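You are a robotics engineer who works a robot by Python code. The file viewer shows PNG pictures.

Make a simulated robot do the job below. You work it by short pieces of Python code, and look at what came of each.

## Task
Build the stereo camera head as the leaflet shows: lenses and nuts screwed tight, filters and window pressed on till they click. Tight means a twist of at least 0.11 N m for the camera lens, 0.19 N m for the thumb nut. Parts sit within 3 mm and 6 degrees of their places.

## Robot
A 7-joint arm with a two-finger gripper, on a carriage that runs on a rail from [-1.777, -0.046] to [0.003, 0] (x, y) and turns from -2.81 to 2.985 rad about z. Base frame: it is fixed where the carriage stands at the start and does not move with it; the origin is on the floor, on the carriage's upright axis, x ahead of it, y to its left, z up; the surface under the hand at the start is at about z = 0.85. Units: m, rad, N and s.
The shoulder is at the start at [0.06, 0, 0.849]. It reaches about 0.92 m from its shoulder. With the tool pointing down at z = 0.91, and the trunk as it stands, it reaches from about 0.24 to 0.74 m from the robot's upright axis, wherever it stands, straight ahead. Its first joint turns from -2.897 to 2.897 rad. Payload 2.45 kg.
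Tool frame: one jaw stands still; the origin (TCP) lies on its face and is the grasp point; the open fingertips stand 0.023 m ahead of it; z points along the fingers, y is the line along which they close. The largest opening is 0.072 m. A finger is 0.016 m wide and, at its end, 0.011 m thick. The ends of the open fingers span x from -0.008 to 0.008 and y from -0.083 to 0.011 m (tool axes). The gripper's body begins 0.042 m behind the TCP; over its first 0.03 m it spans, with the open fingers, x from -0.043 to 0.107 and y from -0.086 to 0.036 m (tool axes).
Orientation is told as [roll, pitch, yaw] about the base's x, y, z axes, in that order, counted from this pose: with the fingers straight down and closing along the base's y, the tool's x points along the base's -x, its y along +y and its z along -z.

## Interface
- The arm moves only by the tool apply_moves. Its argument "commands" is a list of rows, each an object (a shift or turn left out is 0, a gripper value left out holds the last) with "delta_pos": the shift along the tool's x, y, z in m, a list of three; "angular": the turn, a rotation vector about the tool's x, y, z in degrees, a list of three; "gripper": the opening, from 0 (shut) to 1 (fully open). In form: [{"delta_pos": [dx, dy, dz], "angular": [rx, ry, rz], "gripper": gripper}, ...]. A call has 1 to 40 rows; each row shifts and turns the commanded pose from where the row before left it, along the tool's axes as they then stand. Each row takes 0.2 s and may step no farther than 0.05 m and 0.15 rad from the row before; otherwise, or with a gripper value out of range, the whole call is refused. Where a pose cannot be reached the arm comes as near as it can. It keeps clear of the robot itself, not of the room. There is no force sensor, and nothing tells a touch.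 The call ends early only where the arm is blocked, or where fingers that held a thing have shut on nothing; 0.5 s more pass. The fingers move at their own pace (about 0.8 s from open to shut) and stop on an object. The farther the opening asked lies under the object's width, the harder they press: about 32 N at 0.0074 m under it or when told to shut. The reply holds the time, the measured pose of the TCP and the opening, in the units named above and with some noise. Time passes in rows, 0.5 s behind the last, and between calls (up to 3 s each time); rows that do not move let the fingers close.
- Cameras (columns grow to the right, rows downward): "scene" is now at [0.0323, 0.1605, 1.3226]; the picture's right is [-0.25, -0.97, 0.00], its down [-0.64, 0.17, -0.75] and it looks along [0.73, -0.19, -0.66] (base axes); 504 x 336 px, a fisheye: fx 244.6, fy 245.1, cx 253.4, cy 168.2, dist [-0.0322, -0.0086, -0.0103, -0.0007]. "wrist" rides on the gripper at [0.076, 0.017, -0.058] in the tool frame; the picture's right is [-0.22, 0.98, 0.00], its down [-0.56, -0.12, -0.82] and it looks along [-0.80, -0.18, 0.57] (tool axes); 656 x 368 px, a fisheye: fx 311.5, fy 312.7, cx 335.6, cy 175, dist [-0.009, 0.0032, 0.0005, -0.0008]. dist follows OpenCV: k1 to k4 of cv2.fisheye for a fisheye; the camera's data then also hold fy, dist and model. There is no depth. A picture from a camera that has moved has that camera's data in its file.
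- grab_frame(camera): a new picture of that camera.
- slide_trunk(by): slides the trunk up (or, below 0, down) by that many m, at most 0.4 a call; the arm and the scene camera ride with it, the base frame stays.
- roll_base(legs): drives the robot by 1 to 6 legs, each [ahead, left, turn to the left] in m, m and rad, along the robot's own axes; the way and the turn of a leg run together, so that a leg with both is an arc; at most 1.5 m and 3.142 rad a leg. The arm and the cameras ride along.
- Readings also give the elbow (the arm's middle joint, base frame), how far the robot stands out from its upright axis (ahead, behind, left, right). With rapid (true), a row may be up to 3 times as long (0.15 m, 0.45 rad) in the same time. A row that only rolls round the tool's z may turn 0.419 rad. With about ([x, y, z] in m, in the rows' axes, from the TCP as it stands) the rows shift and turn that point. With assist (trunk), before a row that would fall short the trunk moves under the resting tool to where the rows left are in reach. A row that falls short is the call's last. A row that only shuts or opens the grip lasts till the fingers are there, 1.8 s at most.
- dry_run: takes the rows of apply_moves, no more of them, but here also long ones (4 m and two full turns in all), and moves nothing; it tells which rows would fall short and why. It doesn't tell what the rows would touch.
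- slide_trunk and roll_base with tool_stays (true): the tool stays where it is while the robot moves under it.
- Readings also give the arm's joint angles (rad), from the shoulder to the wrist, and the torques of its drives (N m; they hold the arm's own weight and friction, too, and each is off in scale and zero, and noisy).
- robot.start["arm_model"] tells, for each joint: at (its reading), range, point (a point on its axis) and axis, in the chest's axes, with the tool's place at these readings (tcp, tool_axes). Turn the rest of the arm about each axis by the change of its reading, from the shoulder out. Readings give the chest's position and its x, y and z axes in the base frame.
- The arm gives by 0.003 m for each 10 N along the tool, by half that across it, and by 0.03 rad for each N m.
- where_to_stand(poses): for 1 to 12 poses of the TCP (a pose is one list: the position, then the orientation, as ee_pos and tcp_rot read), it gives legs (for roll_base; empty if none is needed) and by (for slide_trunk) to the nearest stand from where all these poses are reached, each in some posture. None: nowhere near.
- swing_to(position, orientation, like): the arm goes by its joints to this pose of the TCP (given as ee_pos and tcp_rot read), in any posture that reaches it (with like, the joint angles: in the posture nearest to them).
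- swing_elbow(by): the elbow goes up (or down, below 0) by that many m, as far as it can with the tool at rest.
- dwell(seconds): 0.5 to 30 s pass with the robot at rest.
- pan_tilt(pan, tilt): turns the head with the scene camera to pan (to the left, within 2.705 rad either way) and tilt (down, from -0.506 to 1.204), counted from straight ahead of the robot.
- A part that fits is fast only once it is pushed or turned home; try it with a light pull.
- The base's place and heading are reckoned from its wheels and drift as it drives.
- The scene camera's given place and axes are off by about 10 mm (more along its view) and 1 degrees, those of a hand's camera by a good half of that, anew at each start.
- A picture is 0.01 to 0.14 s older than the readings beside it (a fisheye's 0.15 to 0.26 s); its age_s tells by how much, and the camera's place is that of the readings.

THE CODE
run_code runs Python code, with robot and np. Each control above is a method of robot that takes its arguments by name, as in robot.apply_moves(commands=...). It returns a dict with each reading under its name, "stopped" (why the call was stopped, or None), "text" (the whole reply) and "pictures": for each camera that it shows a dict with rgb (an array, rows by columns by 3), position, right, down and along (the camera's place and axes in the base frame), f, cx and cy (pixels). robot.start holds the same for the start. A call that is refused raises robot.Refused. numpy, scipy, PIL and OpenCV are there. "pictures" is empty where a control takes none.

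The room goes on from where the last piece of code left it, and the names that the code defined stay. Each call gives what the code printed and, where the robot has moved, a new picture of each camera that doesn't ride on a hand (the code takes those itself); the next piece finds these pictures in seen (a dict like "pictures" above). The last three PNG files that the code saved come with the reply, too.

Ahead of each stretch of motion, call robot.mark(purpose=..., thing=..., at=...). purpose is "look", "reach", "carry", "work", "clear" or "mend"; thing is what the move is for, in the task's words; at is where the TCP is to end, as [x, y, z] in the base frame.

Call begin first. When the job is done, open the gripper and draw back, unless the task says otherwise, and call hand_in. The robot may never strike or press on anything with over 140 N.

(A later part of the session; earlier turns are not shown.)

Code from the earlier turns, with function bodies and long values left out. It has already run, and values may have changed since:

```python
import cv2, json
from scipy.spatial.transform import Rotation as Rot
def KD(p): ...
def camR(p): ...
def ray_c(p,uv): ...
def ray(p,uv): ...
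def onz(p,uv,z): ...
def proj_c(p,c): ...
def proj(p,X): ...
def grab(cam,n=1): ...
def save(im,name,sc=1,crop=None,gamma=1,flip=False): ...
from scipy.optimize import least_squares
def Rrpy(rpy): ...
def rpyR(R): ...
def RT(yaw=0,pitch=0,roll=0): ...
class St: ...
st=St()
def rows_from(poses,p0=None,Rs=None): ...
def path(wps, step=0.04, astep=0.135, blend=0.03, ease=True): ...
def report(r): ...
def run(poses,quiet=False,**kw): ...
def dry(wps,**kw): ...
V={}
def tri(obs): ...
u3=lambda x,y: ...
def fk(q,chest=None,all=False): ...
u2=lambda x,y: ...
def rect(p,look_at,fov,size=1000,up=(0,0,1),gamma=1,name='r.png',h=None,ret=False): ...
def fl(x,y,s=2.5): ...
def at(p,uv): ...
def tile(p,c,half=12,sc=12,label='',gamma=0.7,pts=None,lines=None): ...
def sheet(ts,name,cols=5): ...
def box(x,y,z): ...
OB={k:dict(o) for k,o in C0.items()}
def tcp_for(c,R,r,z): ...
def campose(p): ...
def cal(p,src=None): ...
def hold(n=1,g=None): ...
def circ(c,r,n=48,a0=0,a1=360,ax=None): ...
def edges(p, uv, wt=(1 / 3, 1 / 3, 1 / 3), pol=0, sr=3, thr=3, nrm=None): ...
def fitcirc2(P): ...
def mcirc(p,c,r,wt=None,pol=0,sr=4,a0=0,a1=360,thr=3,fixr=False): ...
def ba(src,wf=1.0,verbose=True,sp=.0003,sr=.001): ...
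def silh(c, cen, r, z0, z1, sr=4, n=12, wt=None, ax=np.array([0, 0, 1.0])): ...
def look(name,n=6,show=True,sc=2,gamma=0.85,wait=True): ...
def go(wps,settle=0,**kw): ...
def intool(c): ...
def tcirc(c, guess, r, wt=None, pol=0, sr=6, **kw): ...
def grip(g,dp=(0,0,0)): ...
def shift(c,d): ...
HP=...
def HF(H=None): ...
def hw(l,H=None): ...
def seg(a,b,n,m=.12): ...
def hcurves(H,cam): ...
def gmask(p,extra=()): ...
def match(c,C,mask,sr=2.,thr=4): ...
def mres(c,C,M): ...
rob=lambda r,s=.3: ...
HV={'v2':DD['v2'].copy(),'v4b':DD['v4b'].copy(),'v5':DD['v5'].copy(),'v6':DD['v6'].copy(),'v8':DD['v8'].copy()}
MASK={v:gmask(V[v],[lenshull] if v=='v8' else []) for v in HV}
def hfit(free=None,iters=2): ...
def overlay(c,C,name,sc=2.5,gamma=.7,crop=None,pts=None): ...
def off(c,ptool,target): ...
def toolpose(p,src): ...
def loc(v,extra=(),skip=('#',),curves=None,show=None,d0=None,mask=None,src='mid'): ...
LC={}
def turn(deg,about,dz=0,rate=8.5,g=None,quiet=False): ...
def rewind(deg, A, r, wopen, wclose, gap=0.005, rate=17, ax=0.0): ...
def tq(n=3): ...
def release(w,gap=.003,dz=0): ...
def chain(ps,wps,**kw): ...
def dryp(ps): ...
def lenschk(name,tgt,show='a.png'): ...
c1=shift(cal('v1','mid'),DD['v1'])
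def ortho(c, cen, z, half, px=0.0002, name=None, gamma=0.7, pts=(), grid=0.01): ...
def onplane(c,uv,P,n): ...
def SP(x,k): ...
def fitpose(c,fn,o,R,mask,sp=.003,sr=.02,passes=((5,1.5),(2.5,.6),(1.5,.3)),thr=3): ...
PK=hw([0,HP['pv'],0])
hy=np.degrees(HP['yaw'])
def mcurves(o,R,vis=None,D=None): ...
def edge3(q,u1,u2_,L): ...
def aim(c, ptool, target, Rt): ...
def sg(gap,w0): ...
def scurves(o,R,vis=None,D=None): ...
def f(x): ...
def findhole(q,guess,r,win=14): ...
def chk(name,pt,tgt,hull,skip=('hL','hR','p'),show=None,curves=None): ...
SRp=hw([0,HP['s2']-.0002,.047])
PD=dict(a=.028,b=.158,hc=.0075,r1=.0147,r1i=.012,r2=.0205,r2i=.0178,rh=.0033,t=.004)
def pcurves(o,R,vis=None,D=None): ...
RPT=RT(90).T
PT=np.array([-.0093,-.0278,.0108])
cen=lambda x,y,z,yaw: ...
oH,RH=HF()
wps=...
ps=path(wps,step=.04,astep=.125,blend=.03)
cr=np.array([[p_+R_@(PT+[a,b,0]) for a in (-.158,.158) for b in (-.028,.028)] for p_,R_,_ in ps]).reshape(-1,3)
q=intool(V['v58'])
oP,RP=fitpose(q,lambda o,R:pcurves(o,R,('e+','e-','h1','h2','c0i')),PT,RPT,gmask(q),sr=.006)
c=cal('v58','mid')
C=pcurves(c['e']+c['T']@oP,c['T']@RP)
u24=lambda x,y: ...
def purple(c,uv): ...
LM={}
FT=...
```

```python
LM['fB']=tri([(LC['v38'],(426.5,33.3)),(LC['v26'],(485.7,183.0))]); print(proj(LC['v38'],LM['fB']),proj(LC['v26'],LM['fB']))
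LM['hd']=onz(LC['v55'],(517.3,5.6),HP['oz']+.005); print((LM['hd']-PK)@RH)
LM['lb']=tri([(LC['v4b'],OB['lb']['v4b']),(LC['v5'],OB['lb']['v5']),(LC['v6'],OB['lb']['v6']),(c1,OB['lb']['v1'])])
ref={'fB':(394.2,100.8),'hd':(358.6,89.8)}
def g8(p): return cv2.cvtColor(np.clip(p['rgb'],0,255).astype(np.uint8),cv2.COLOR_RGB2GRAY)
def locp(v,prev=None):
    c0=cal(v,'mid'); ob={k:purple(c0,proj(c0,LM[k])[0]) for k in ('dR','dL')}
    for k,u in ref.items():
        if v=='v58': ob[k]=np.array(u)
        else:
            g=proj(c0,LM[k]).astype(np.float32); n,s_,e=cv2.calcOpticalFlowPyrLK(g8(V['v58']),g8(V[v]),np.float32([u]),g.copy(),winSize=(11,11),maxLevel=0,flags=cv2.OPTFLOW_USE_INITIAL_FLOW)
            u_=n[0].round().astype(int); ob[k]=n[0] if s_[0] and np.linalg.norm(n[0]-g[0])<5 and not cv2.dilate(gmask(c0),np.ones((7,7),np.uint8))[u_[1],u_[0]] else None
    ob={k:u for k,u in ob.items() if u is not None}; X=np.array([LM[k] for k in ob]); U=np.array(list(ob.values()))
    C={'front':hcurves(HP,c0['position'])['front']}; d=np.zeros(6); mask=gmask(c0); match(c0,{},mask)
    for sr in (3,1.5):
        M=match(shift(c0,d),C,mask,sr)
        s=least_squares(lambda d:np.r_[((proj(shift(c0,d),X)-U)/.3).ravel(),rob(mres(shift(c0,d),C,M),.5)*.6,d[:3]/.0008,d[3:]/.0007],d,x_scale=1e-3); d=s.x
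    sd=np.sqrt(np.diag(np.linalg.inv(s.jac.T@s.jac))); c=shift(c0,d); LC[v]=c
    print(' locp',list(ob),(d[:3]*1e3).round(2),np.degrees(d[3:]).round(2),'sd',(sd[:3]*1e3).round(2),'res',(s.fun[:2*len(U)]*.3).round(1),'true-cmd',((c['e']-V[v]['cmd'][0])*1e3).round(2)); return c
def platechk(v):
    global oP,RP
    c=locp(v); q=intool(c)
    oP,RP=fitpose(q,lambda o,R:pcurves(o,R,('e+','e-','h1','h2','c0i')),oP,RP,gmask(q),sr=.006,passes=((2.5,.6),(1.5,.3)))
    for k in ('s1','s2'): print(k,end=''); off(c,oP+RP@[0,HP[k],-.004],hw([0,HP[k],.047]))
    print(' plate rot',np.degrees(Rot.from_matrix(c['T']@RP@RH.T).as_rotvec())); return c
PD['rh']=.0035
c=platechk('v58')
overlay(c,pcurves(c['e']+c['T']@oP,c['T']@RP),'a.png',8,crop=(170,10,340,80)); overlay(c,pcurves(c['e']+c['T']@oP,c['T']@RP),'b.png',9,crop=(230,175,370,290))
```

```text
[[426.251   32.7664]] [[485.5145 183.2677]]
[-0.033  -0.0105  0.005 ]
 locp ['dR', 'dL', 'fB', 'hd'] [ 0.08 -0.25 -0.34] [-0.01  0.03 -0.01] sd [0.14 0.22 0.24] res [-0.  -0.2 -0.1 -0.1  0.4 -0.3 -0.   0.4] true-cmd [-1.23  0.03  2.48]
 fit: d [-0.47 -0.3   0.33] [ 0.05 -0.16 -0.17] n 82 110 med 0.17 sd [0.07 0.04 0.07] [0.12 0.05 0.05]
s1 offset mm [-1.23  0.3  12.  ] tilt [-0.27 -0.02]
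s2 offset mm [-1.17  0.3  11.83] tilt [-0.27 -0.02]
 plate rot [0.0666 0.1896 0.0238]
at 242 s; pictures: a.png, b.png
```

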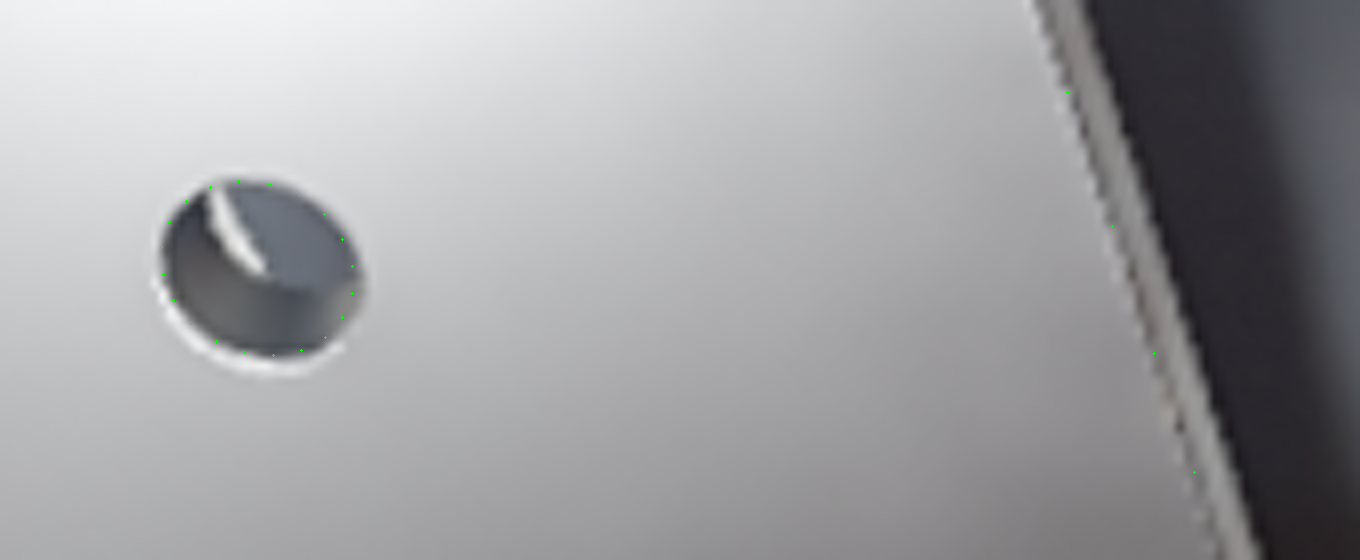

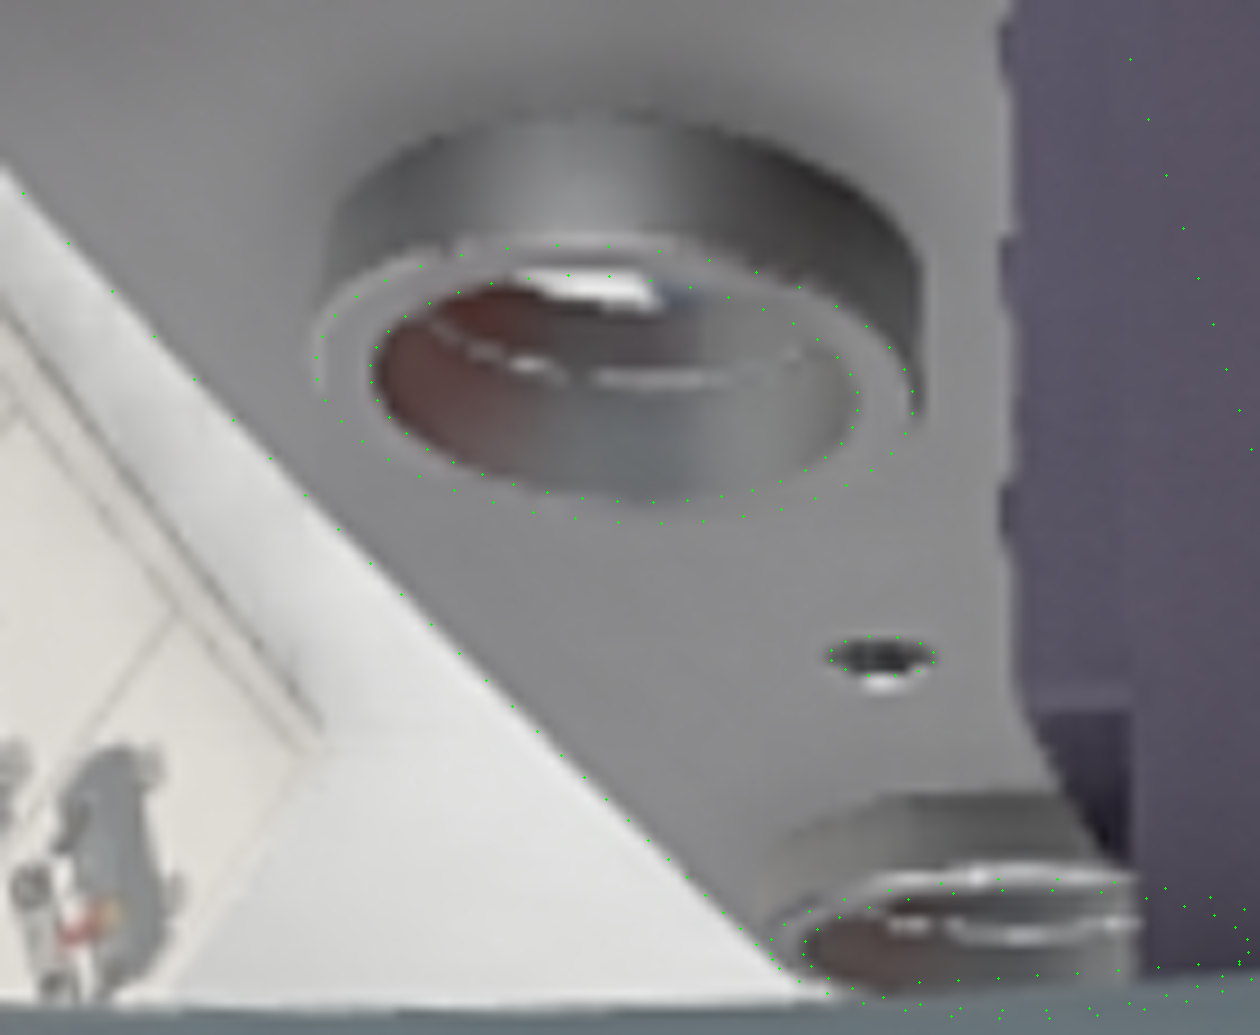

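```python
go([(st.p+[.001,-.0003,-.0103],None)],step=.006)
look('v59',show=False); c=platechk('v59')
C=pcurves(c['e']+c['T']@oP,c['T']@RP); C['s']=circ(hw([0,HP['s2'],.0465]),.0027,24)
overlay(c,C,'a.png',14,crop=(175,15,235,70))
```

```text
t 243.1 pos [0.3065 0.3513 0.9802] rpy [ 0.11  0.   91.1 ] w 0.0556 | err mm [-0.5 -1.3  0.2] deg [-0.    0.11 -0.2 ] stop None
   q [-1.084, 0.19, -0.147, 1.742, -0.38, 1.438, -1.075] tau [-0.08, -20.67, -0.75, -12.24, -0.1, -0.2, 0.12]
v59 ee-cmd [-0.5 -1.3  0.2] cam-cmd [-0.4  1.7  1.5] rot [-0.02  0.11 -0.21] w 0.0556 tau [0.28, -20.98, -0.34, -12.76, -0.16, -0.13, 0.03]
 locp ['dR', 'dL', 'fB'] [-0.1  -0.27  0.59] [0.   0.   0.01] sd [0.22 0.25 0.24] res [ 0.1 -0.  -0.1  0.1  0.3 -0.1] true-cmd [-0.55 -0.07  1.45]
 fit: d [-0.14 -0.07  0.18] [ 0.19 -0.02 -0.09] n 78 107 med 0.16 sd [0.06 0.04 0.07] [0.11 0.05 0.05]
s1 offset mm [-0.01  0.18  0.59] tilt [-0.11 -0.02]
s2 offset mm [0.99 0.21 0.38] tilt [-0.11 -0.02]
 plate rot [ 0.0899 -0.1657  0.4151]
at 244 s; pictures: scene, a.png
```

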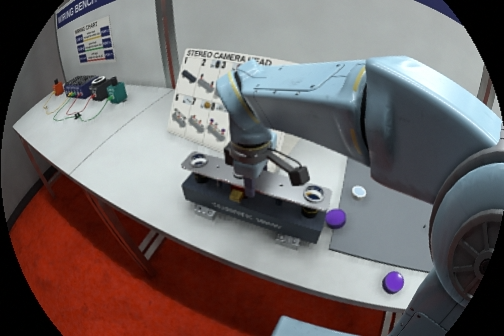

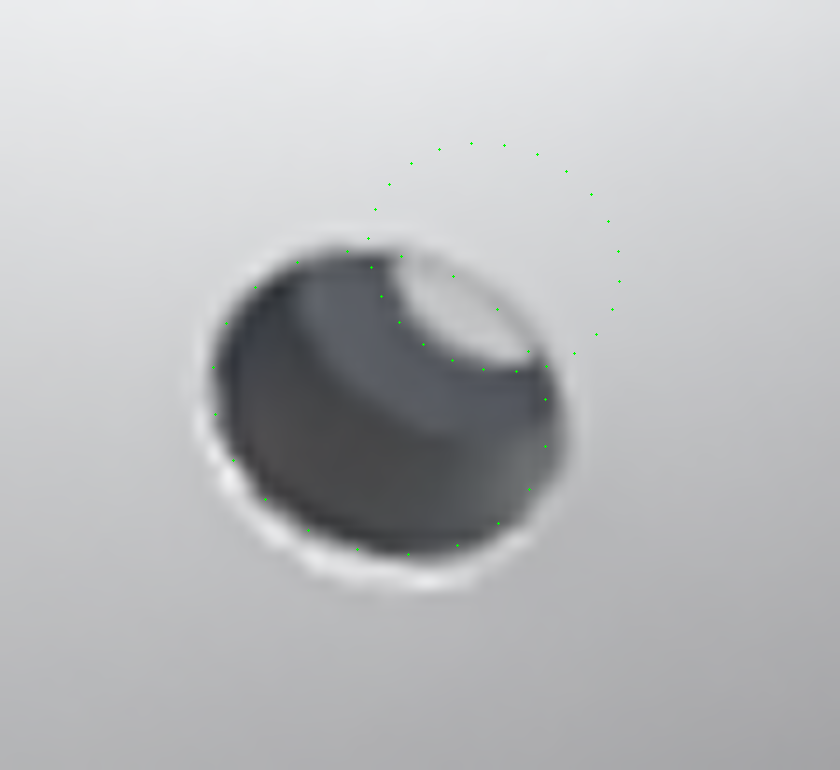

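```python
Rn=Rot.from_euler('z',-.3,degrees=True).as_matrix()@st.R; p0=st.p+[-.0005,0,0]
go([(p0,Rn),(p0+[0,0,-.0055],Rn)],step=.002,blend=0,ease=False)
look('v60',show=False); c=platechk('v60')
C=pcurves(c['e']+c['T']@oP,c['T']@RP); C['s']=circ(hw([0,HP['s2'],.0465]),.0027,24)
overlay(c,C,'a.png',2.4)
```

```text
t 244.6 pos [0.3065 0.3515 0.9757] rpy [ 0.23 -0.11 91.1 ] w 0.0556 | err mm [-0.  -1.1  1.2] deg [0.11 0.23 0.1 ] stop None
   q [-1.082, 0.192, -0.145, 1.758, -0.372, 1.415, -1.066] tau [-0.21, -21.22, -0.35, -12.51, -0.04, -0.11, 0.18]
v60 ee-cmd [-0.  -1.1  1.2] cam-cmd [-0.9  0.5  1.4] rot [0.07 0.14 0.09] w 0.0556 tau [-0.26, -21.26, -0.28, -12.9, -0.15, -0.05, 0.12]
 locp ['dR', 'dL', 'fB'] [-0.27 -0.2   0.18] [-0.   -0.    0.01] sd [0.22 0.25 0.24] res [ 0.   0.1 -0.   0.   0.2 -0.1] true-cmd [-0.73 -0.47  1.48]
 fit: d [ 0.01  0.01 -0.04] [-0.08  0.03  0.05] n 87 113 med 0.14 sd [0.06 0.04 0.06] [0.09 0.05 0.05]
s1 offset mm [-0.65 -0.21 -4.78] tilt [-0.14  0.07]
s2 offset mm [ 0.23 -0.18 -5.11] tilt [-0.14  0.07]
 plate rot [ 0.1415 -0.0549  0.3641]
at 245 s; pictures: scene, a.png
```

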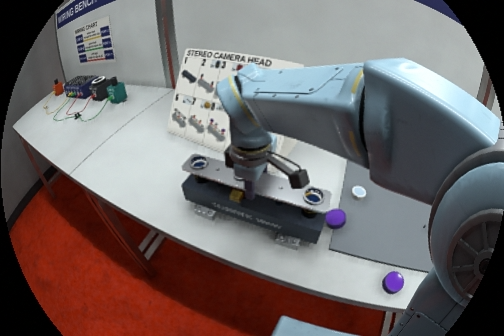

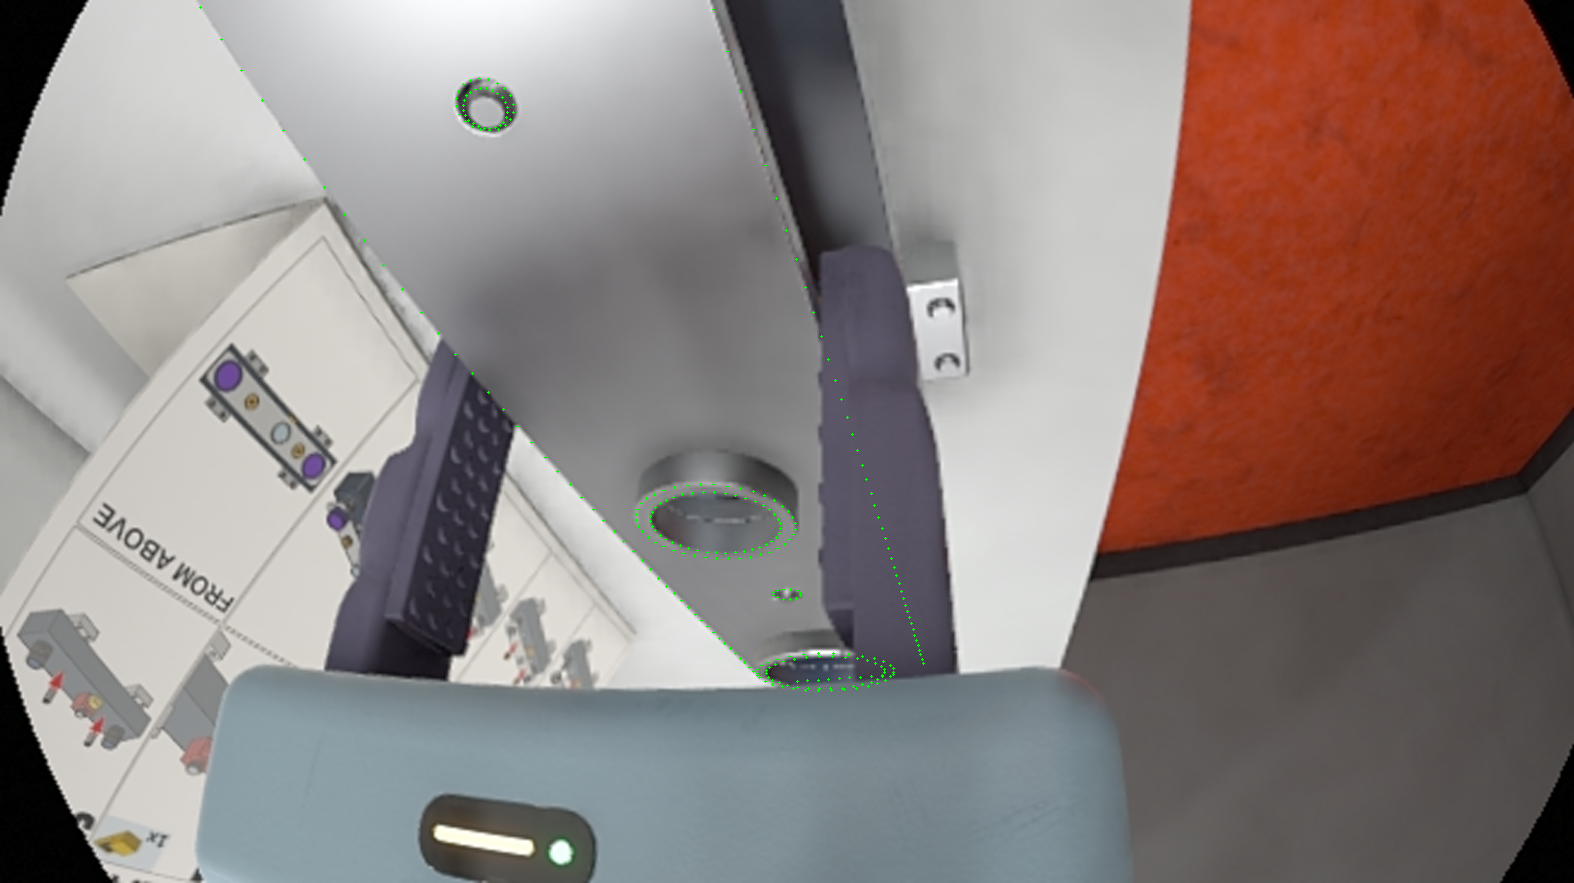

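```python
go([(st.p+[.0002,.0002,-.0135],None)],step=.004)
look('v61',show=False); c=platechk('v61')
C=pcurves(c['e']+c['T']@oP,c['T']@RP); C['s']=circ(hw([0,HP['s2'],.0465]),.0027,24)
overlay(c,C,'a.png',2.4)
```

```text
t 246.2 pos [0.3057 0.3524 0.9646] rpy [-0.06 -0.06 91.21] w 0.0556 | err mm [-1.  -0.4  3.6] deg [ 0.06 -0.06  0.21] stop None
   q [-1.082, 0.199, -0.143, 1.784, -0.358, 1.37, -1.049] tau [0.98, -15.76, -0.67, -10.65, -0.11, -0.25, 0.07]
v61 ee-cmd [-1.1 -0.4  3.6] cam-cmd [-0.4  0.6  3.2] rot [ 0.13 -0.22  0.16] w 0.0556 tau [-0.12, -17.32, -0.38, -9.84, -0.08, -0.05, 0.1]
 locp ['dR', 'dL', 'fB'] [-0.24 -0.67  0.35] [ 0.    0.02 -0.01] sd [0.21 0.24 0.23] res [-0.  -0.1 -0.1 -0.1  0.3  0.1] true-cmd [-1.01 -0.56  3.77]
 fit: d [-0.03 -0.07  0.07] [-0.04  0.08  0.01] n 79 107 med 0.15 sd [0.06 0.04 0.06] [0.1  0.05 0.05]
s1 offset mm [ -0.64  -0.04 -15.91] tilt [0.2  0.13]
s2 offset mm [  0.34  -0.01 -16.19] tilt [0.2  0.13]
 plate rot [ 0.1246 -0.3539  0.4056]
at 247 s; pictures: scene, a.png
```

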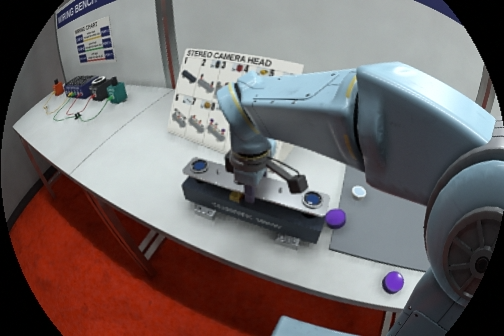

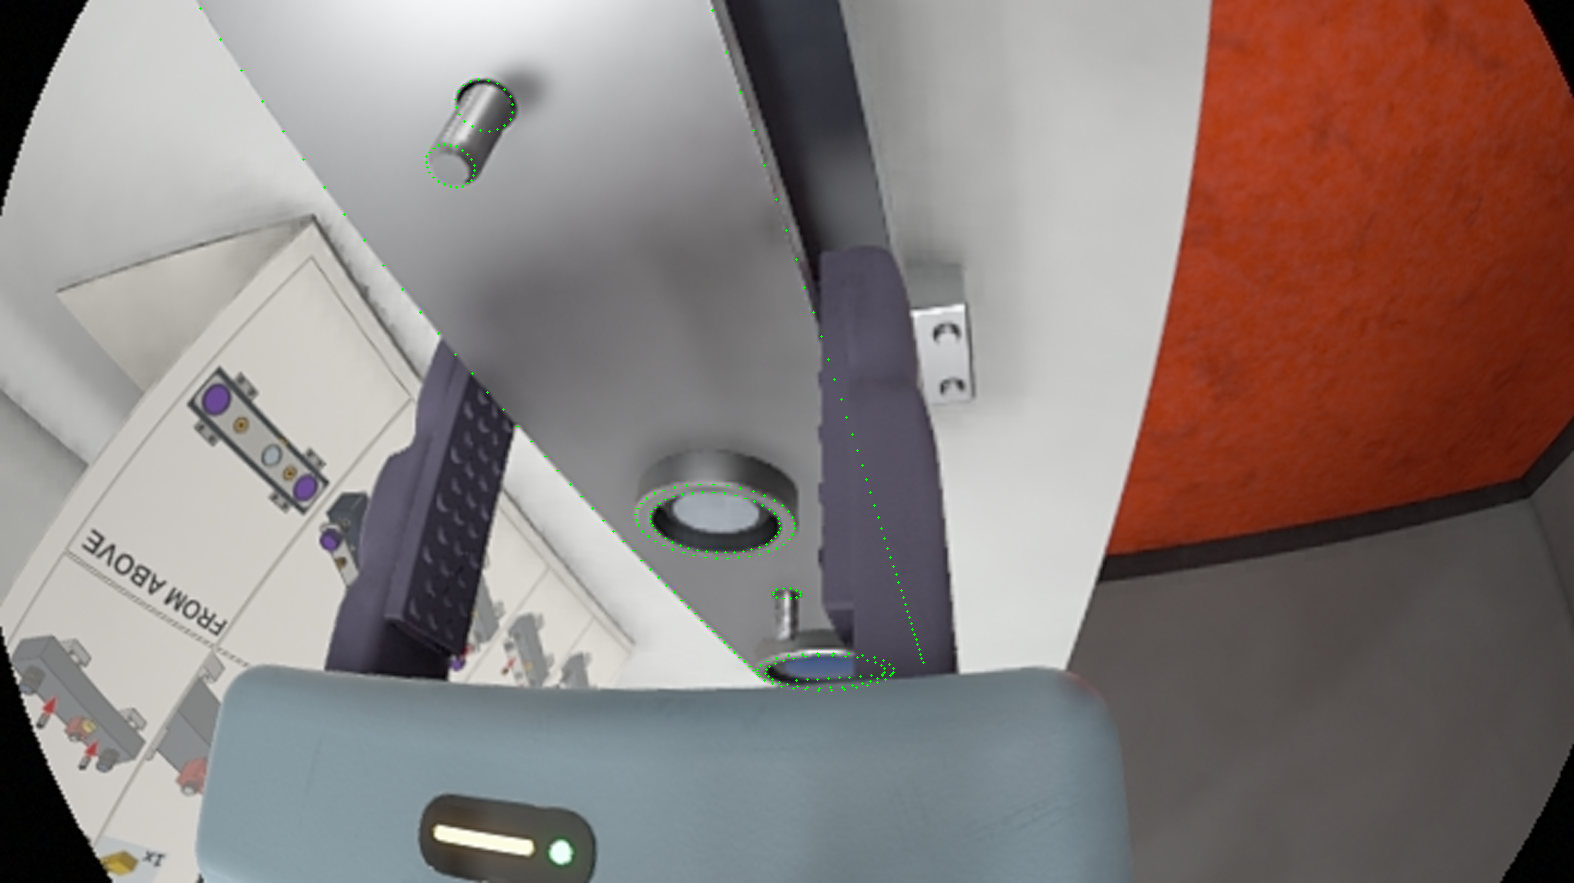

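```python
PLo=c['e']+c['T']@oP; print(PLo,(PLo-oH)@RH); PLo=hw([-.0001,0,.035]); PLR=Rot.from_euler('z',hy+.3,degrees=True).as_matrix()
st.p=st.p+[-.0008,0,.001]
NA=np.array([.4303,.2535,.8644]); Rg=RT(178)
ps=release(.067,.005,.002); p1=ps[-1][0]
ps=chain(ps,[(p1+[0,0,.05],None),(tcp_for(NA,Rg,.016,1.01)+[.003,0,0],RT(172),.036/.072),(tcp_for(NA,Rg,.016,.92),Rg)],step=.04,blend=.02,astep=.145)
dryp(ps)
robot.mark(purpose='clear',thing='front plate',at=list(p1+[0,0,.05])); run(ps[:2])
robot.mark(purpose='reach',thing='thumb nut',at=list(tcp_for(NA,Rg,.012,.881))); run(ps[2:])
look('v62'); c=cal('v62','mid')
g=findhole(c,NA,.003,8); cc,rr,E,e=mcirc(c,g,.003,sr=2); print(cc,rr,e,(cc-c['e'])@c['T']); c2_,r2,E2,e=mcirc(c,cc,.012,sr=3,a0=100,a1=260); print(c2_,r2,e)
overlay(c,[],'a.png',10,crop=(265,40,365,130),pts=np.r_[E,E2])
```

```text
[0.3335 0.3628 0.9545] [-0.0001 -0.      0.0349]
17 every row is in reach
t 247.6 pos [0.302  0.3542 0.9641] rpy [-0.23 -0.11 91.1 ] w 0.0676 | err mm [1.1 1.5 0.1] deg [ 0.12 -0.23  0.1 ] stop None
   q [-1.089, 0.195, -0.138, 1.789, -0.36, 1.365, -1.033] tau [-0.06, -20.02, -0.39, -11.44, -0.09, -0.02, 0.03]
t 251.1 pos [0.4302 0.2394 0.9207] rpy [  0.06  -0.06 177.73] w 0.0356 | err mm [0.5 1.9 0.7] deg [-0.06  0.06 -0.27] stop None
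   q [-0.679, 0.264, -0.133, 1.836, -0.298, 1.229, -2.909] tau [-0.37, -22.14, -0.58, -10.78, 0.17, -0.11, 0.16]
v62 ee-cmd [0.5 1.7 0.7] cam-cmd [0.2 2.5 0.1] rot [ 0.02  0.06 -0.37] w 0.0356 tau [-0.25, -21.9, -0.17, -11.62, 0.05, 0.09, 0.13]
[0.4292 0.2541 0.8644] 0.0032234214987939373 0.058001445485646654 [-0.0014 -0.0145  0.056 ]
[0.43   0.2537 0.8644] 0.012546538849041009 0.08158687731366944
at 252 s; pictures: scene, v62.png, a.png
```

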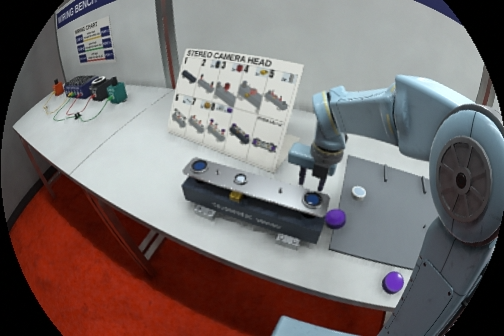

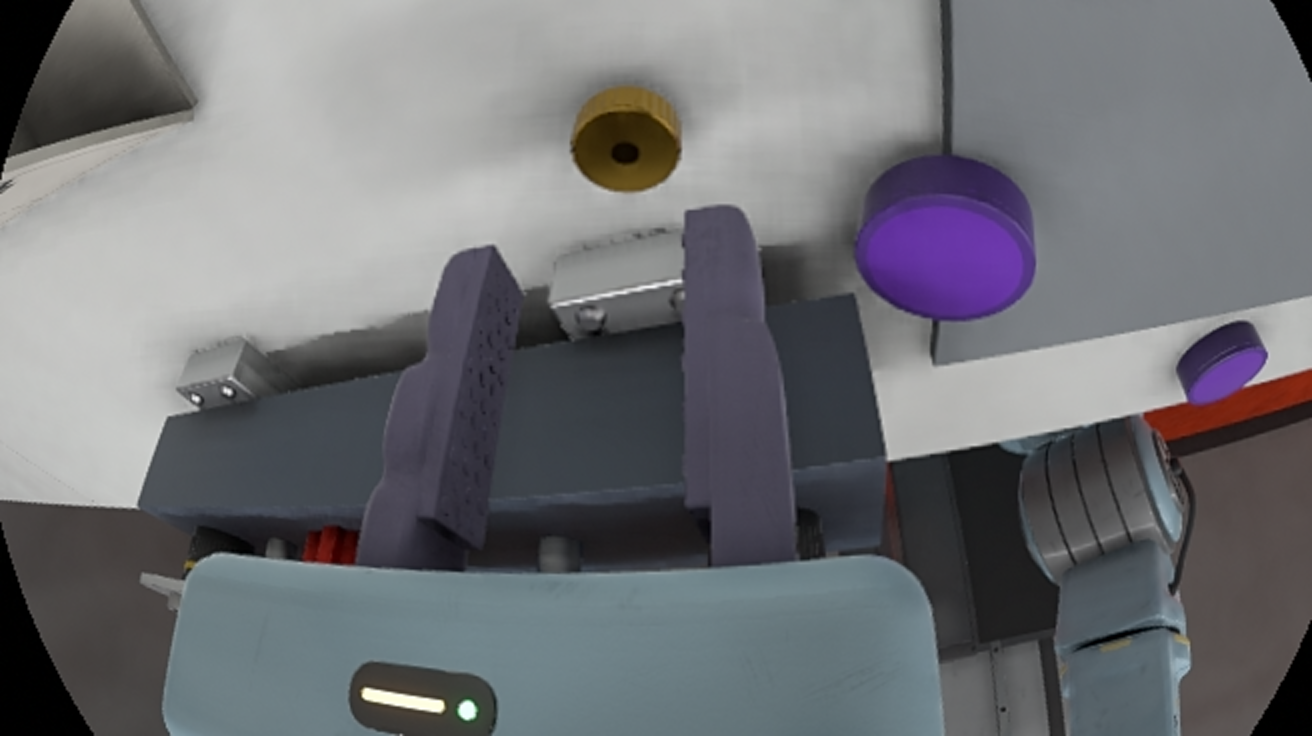

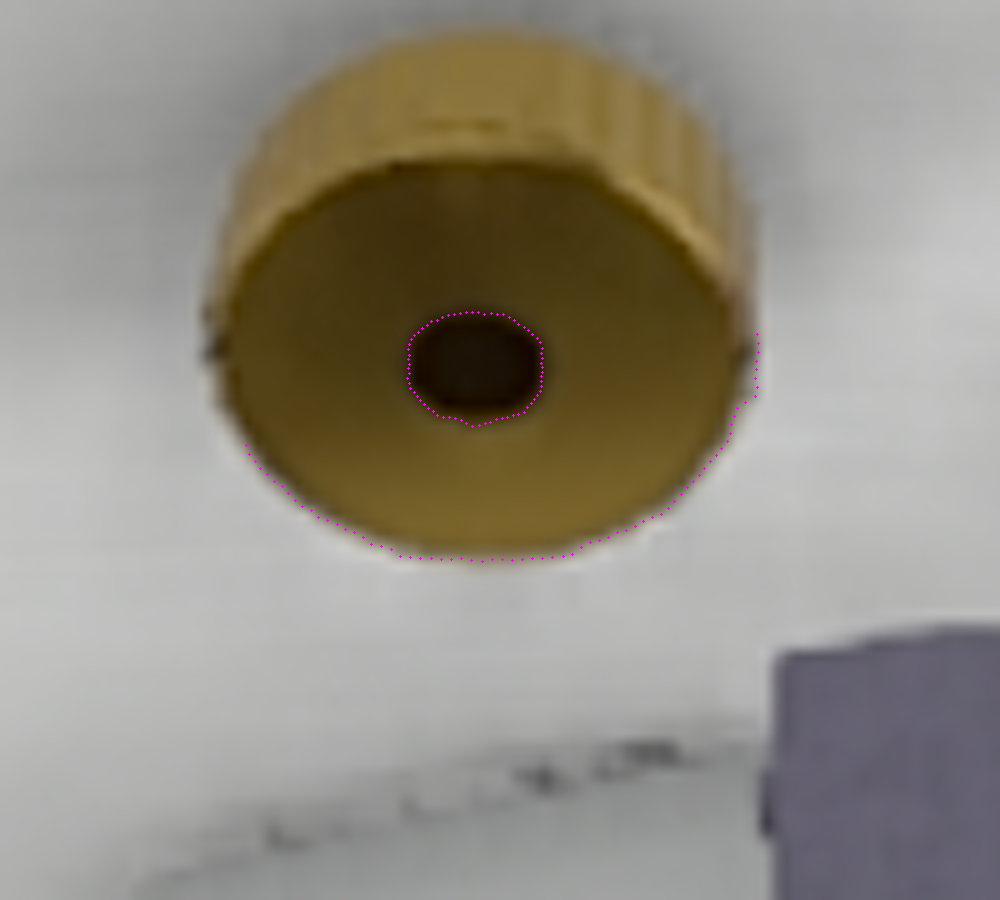

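```python
pn,Rn=aim(c,[0,-.0158,.0155],cc*.5+c2_*.5,RT(173))
go([(pn,Rn)],step=.02)
look('v63',show=False); c=cal('v63','mid'); q=intool(c)
g=findhole(c,NA,.003,8); cc,rr,E,e=mcirc(c,g,.0032,sr=3); print(cc,rr,e,(cc-c['e'])@c['T']); c2_,r2,E2,e=mcirc(c,cc,.0122,sr=3,a0=130,a1=230); print(c2_,r2,e)
o,E3=silh(c,cc,.0128,-.008,-.001,sr=3); print((o[0]*1e3).round(1),(o[1]*1e3).round(1))
overlay(c,[],'a.png',8,crop=(230,70,390,200),pts=np.r_[E,E2,E3])
```

```text
t 252.7 pos [0.4279 0.2371 0.8787] rpy [  0.11  -0.17 173.21] w 0.0356 | err mm [ 0.5  0.9 -0.8] deg [-0.07  0.24 -0.16] stop None
   q [-0.682, 0.302, -0.134, 1.922, -0.241, 1.082, -2.794] tau [-0.61, -21.89, -0.39, -10.79, 0.08, -0.04, 0.11]
v63 ee-cmd [ 0.4  0.9 -0.7] cam-cmd [-2.5  1.4 -0.1] rot [-0.04  0.27 -0.07] w 0.0356 tau [-0.18, -22.59, -0.41, -10.68, 0.14, 0.07, 0.1]
[0.4295 0.2529 0.8644] 0.0032714146873522214 0.06367527275547664 [ 0.0014 -0.0158  0.0147]
[0.4297 0.2528 0.8644] 0.012086280477956596 0.127982230073387
[13.1 13.1 12.8 12.7 12.7 12.7 12.7 12.7 12.7 12.7 12.7 12.7] [-12.8 -12.7 -12.9 -12.8 -12.8 -12.8 -11.7 -12.8 -11.9]
at 253 s; pictures: scene, a.png
```

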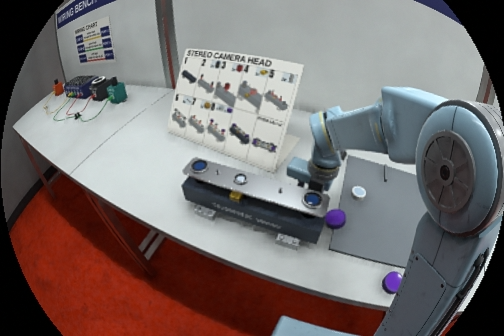

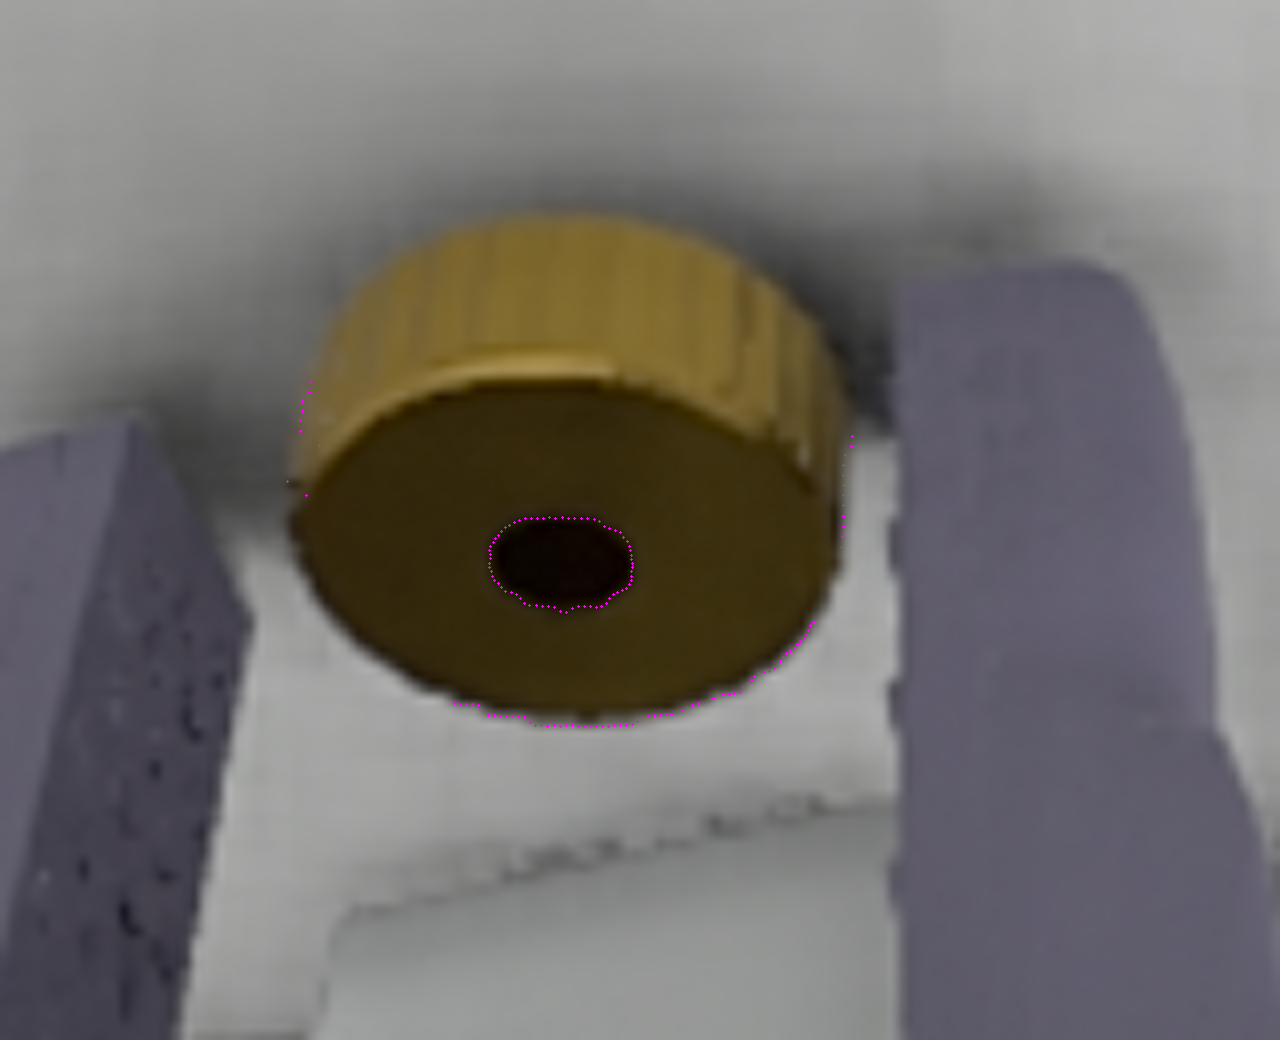

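```python
grip(0.0,(.0008,-.003,0))
NT=np.array([0,-.0123,.030]); R1=RT(175); tg=SRp-R1@NT
wps=[(st.p+[.002,0,.135],None),(tg+[0,0,.022],R1),(tg+[0,0,.013],R1)]
robot.mark(purpose='carry',thing='thumb nut',at=list(tg-[0,0,.004]))
go(wps,step=.04,blend=.025)
look('v64',show=False); c=cal('v64','mid')
C=pcurves(PLo,PLR); C.update({k:v for k,v in hcurves(HP,c['position']).items() if k in('back','left','right')}); C['s']=circ(SRp,.0025,20)
overlay(c,C,'a.png',2.4)
```

```text
t 254.1 pos [0.429  0.2386 0.879 ] rpy [  0.11  -0.17 173.26] w 0.0224 | err mm [ 0.5 -0.4 -0.5] deg [-0.07  0.24 -0.1 ] stop None
   q [-0.682, 0.309, -0.133, 1.913, -0.243, 1.087, -2.794] tau [-0.04, -23.13, -0.58, -11.09, 0.14, 0.03, 0.1]
t 256.1 pos [0.334  0.2923 1.0091] rpy [  0.06   0.17 174.58] w 0.022 | err mm [ 0.1  1.8 -0.5] deg [-0.07 -0.17 -0.42] stop None
   q [-0.813, 0.101, 0.005, 1.772, -0.44, 1.504, -2.667] tau [-0.15, -17.27, 0.09, -12.33, 0.15, -0.09, 0.04]
v64 ee-cmd [ 0.2  1.7 -0.3] cam-cmd [-0.3  2.2 -0.8] rot [ 0.08 -0.11 -0.39] w 0.022 tau [-0.11, -16.61, 0.42, -12.82, 0.08, 0.03, 0.07]
at 257 s; pictures: scene, a.png
```

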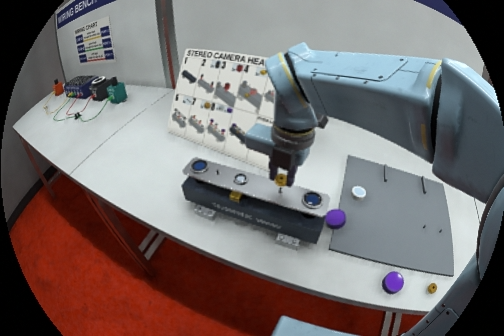

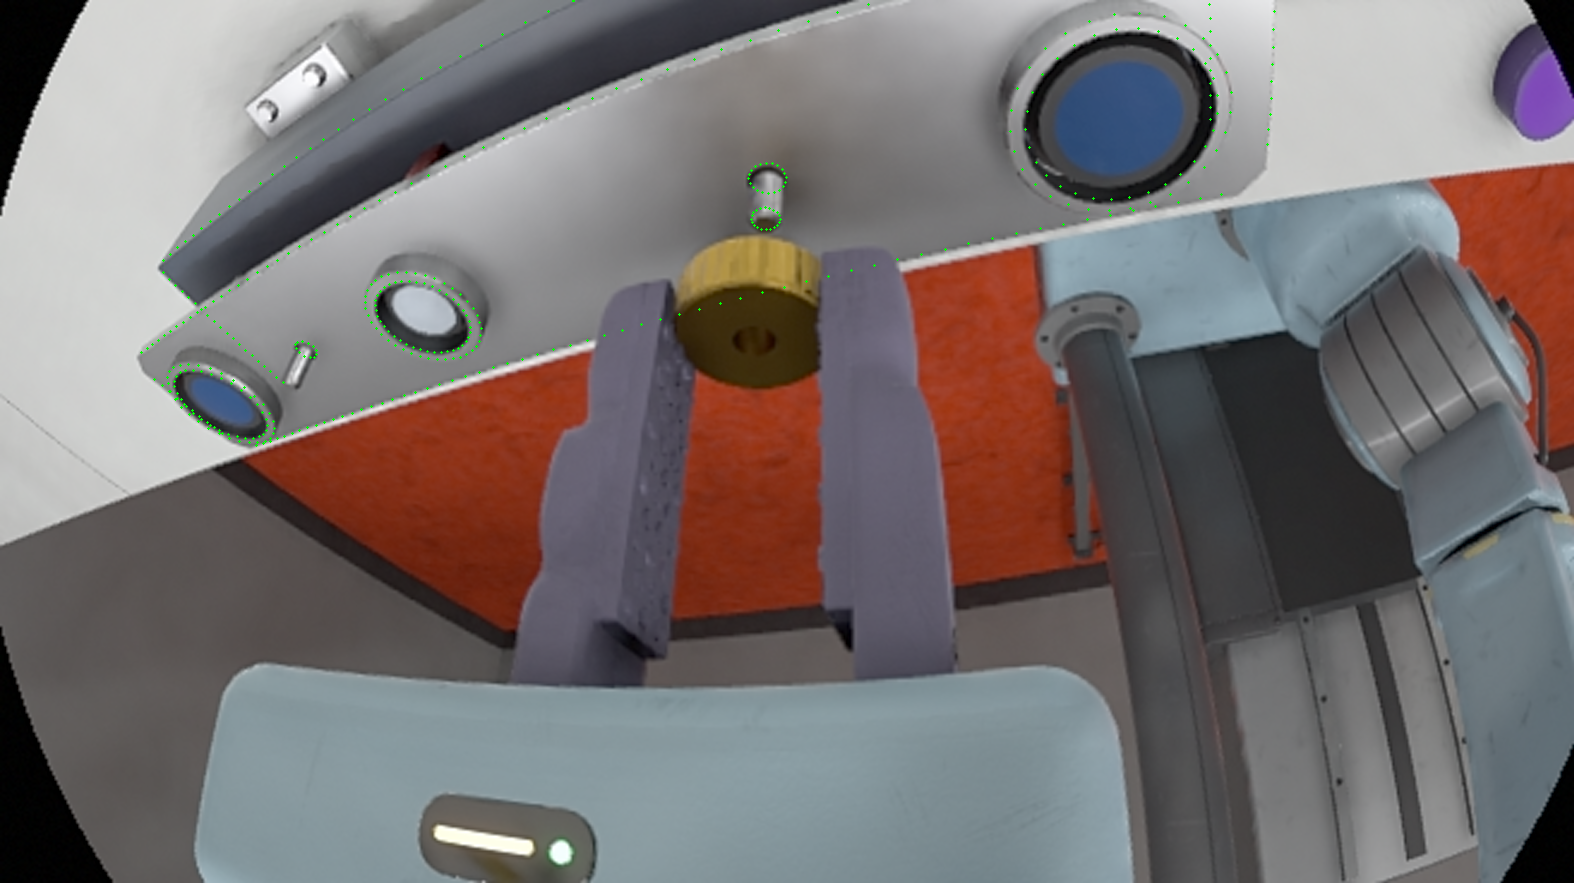

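```python
def acurves(cam,use=('lL','lR','back','front','e+','e-','c0i','end+','end-')):
    C=pcurves(PLo,PLR); H=hcurves(HP,cam)
    C['lL']=circ(hw([0,HP['h'],.0412]),.0119,40); C['lR']=circ(hw([0,-HP['h'],.0412]),.0119,40)
    u=((cam-oH)@RH)[0]
    if u>.02: C['back']=H['back']
    if u<-.02: C['front']=H['front']
    return {k:v for k,v in C.items() if k in use}
ALL=('b','f','l','r','h','p','s')
def aloc(v,hull,use=None,show=None):
    cam=cal(v,'mid')['position']; C=acurves(cam) if use is None else acurves(cam,use)
    return loc(v,hull,skip=ALL,curves=C,show=show)
nuthull=np.r_[circ([0,-.011,.028],.015),circ([0,-.011,.013],.015)]
c=aloc('v64',[nuthull],('lL','lR','back'))
print('tip',(mcirc(c,SRp,.0024,sr=2)[0]-SRp)*1e3)
o,R=fitpose(c,lambda o,R:pcurves(o,R,('e+','e-','c0i','c+i','c-i','end+','end-')),PLo,PLR,MASK['v64'],sp=.0006,sr=.002,passes=((2,.6),(1.5,.3)))
for k,r in (('c-i',.0178),('c-',.0205),('c0i',.012),('c0',.0147)):
    cen_=pcurves(PLo,PLR)[k].mean(0); a=mcirc(c,cen_,r,sr=2); print(k,(a[0]-cen_)*1e3,a[1],a[3])
c=aloc('v64',[nuthull])
q=intool(c)
def nutin(q,g):
    t,r_,E,e=mcirc(q,g,.0032,sr=4); t2,r2,E2,e2=mcirc(q,t,.012,sr=2); print(' nut hole',t*1e3,round(r_*1e3,2),round(e,2),' top',t2*1e3,round(r2*1e3,2),round(e2,2)); return t,t2,r2,np.r_[E,E2]
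nutin(intool(V['v63']),np.array([.0014,-.0158,.015]))
t,t2,r2,E=nutin(q,onz(q,u24(753,341),.015)); overlay(q,[(circ(SRp,.0025,20)-c['e'])@c['T']],'a.png',9,crop=(260,55,380,175),pts=E)
```

```text
loc: corr [ 0.12 -0.61 -0.43] [-0.03 -0.01 -0.05] n 75 99 med 0.12 sd [0.09 0.07 0.11] | true-cmd [ 0.06  1.36 -0.98]
tip [-0.717  -0.1345  0.    ]
 fit: d [-0.04 -0.04 -0.14] [-0.14  0.02 -0.09] n 110 181 med 0.31 sd [0.04 0.04 0.05] [0.03 0.08 0.03]
c-i [-0.2811 -0.0485  0.    ] 0.01791994665019776 0.054161404738375246
c- [-0.1216  0.0175  0.    ] 0.020471401175235902 0.06340030534814078
c0i [ 0.2498 -0.3754  0.    ] 0.011785039334381239 0.13902859617090196
c0 [ 1.8555 -1.7845  0.    ] 0.013659252508244344 0.211351803169957
 loc: corr [ 0.17 -0.61 -0.32] [ 0.01 -0.03 -0.03] n 134 230 med 0.34 sd [0.06 0.06 0.07] | true-cmd [ 0.12  1.36 -0.87]
 nut hole [  1.0835 -15.9733  15.    ] 3.28 0.06  top [  1.0819 -15.9407  15.    ] 11.98 0.08
 nut hole [ -0.9256 -11.1946  15.    ] 3.35 0.05  top [ -0.9017 -11.1629  15.    ] 11.93 0.09
at 257 s; pictures: a.png
```

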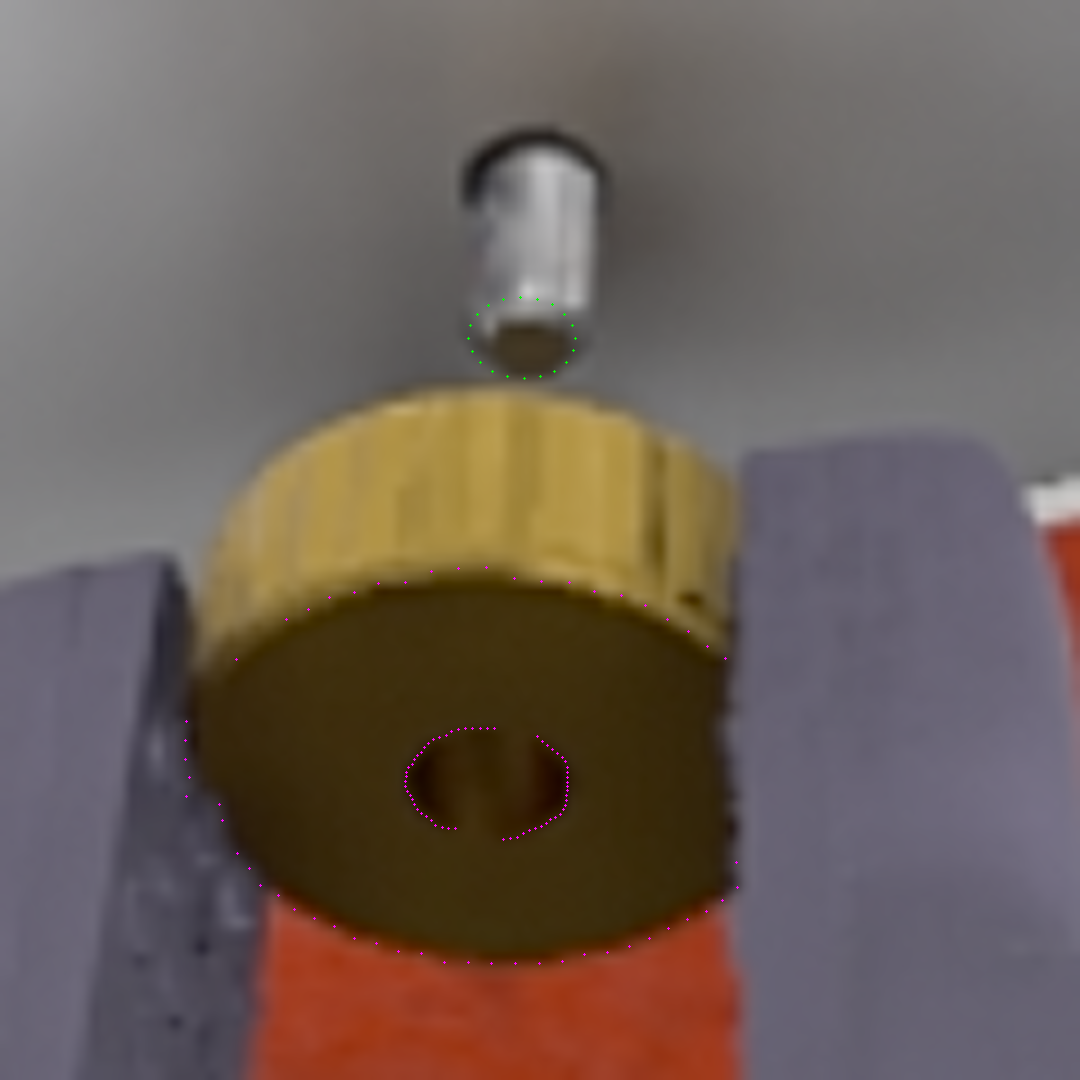

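```python
PD['r2i']=.0179; PD['r1i']=.0118
NT=np.array([-.0011,-.0112,.0297]); TG=SRp+[-.0003,-.0002,0]
def nchk(name,tgt,show=None,use=None):
    look(name,show=False); c=aloc(name,[nuthull],use,show); t,t2,r2,E=nutin(intool(c),NT-[0,0,.0145]); st.d=off(c,NT,tgt); st.E=E; return c
d=off(c,NT,TG)
go([(st.p-d*[.8,.8,1]+[0,0,.0018],None)],step=.006)
c=nchk('v65',TG); overlay(c,[circ(TG,.0025,20)],'a.png',9,crop=(260,55,380,175),pts=st.E)
```

```text
offset mm [-0.61  0.6  12.45] tilt [0.14 0.09]
t 257.6 pos [0.3351 0.2908 0.9998] rpy [ -0.06   0.06 174.58] w 0.022 | err mm [0.7 0.8 0.8] deg [ 0.05 -0.06 -0.42] stop None
   q [-0.808, 0.105, 0.005, 1.796, -0.426, 1.47, -2.658] tau [-0.41, -17.03, 0.24, -12.32, 0.03, -0.05, 0.12]
v65 ee-cmd [0.6 0.8 0.8] cam-cmd [-0.1  1.2  0.6] rot [ 0.08 -0.15 -0.35] w 0.022 tau [-0.1, -17.65, 0.11, -12.3, 0.05, 0.03, 0.11]
 loc: corr [-0.25 -0.75 -0.04] [-0.01 -0.04 -0.04] n 167 244 med 0.23 sd [0.06 0.05 0.06] | true-cmd [0.03 0.27 0.66]
 nut hole [ -1.1097 -11.268   15.2   ] 3.34 0.05  top [ -1.1128 -11.2398  15.2   ] 11.95 0.1
 offset mm [-0.19 -0.98  3.33] tilt [0.19 0.08]
at 258 s; pictures: scene, a.png
```

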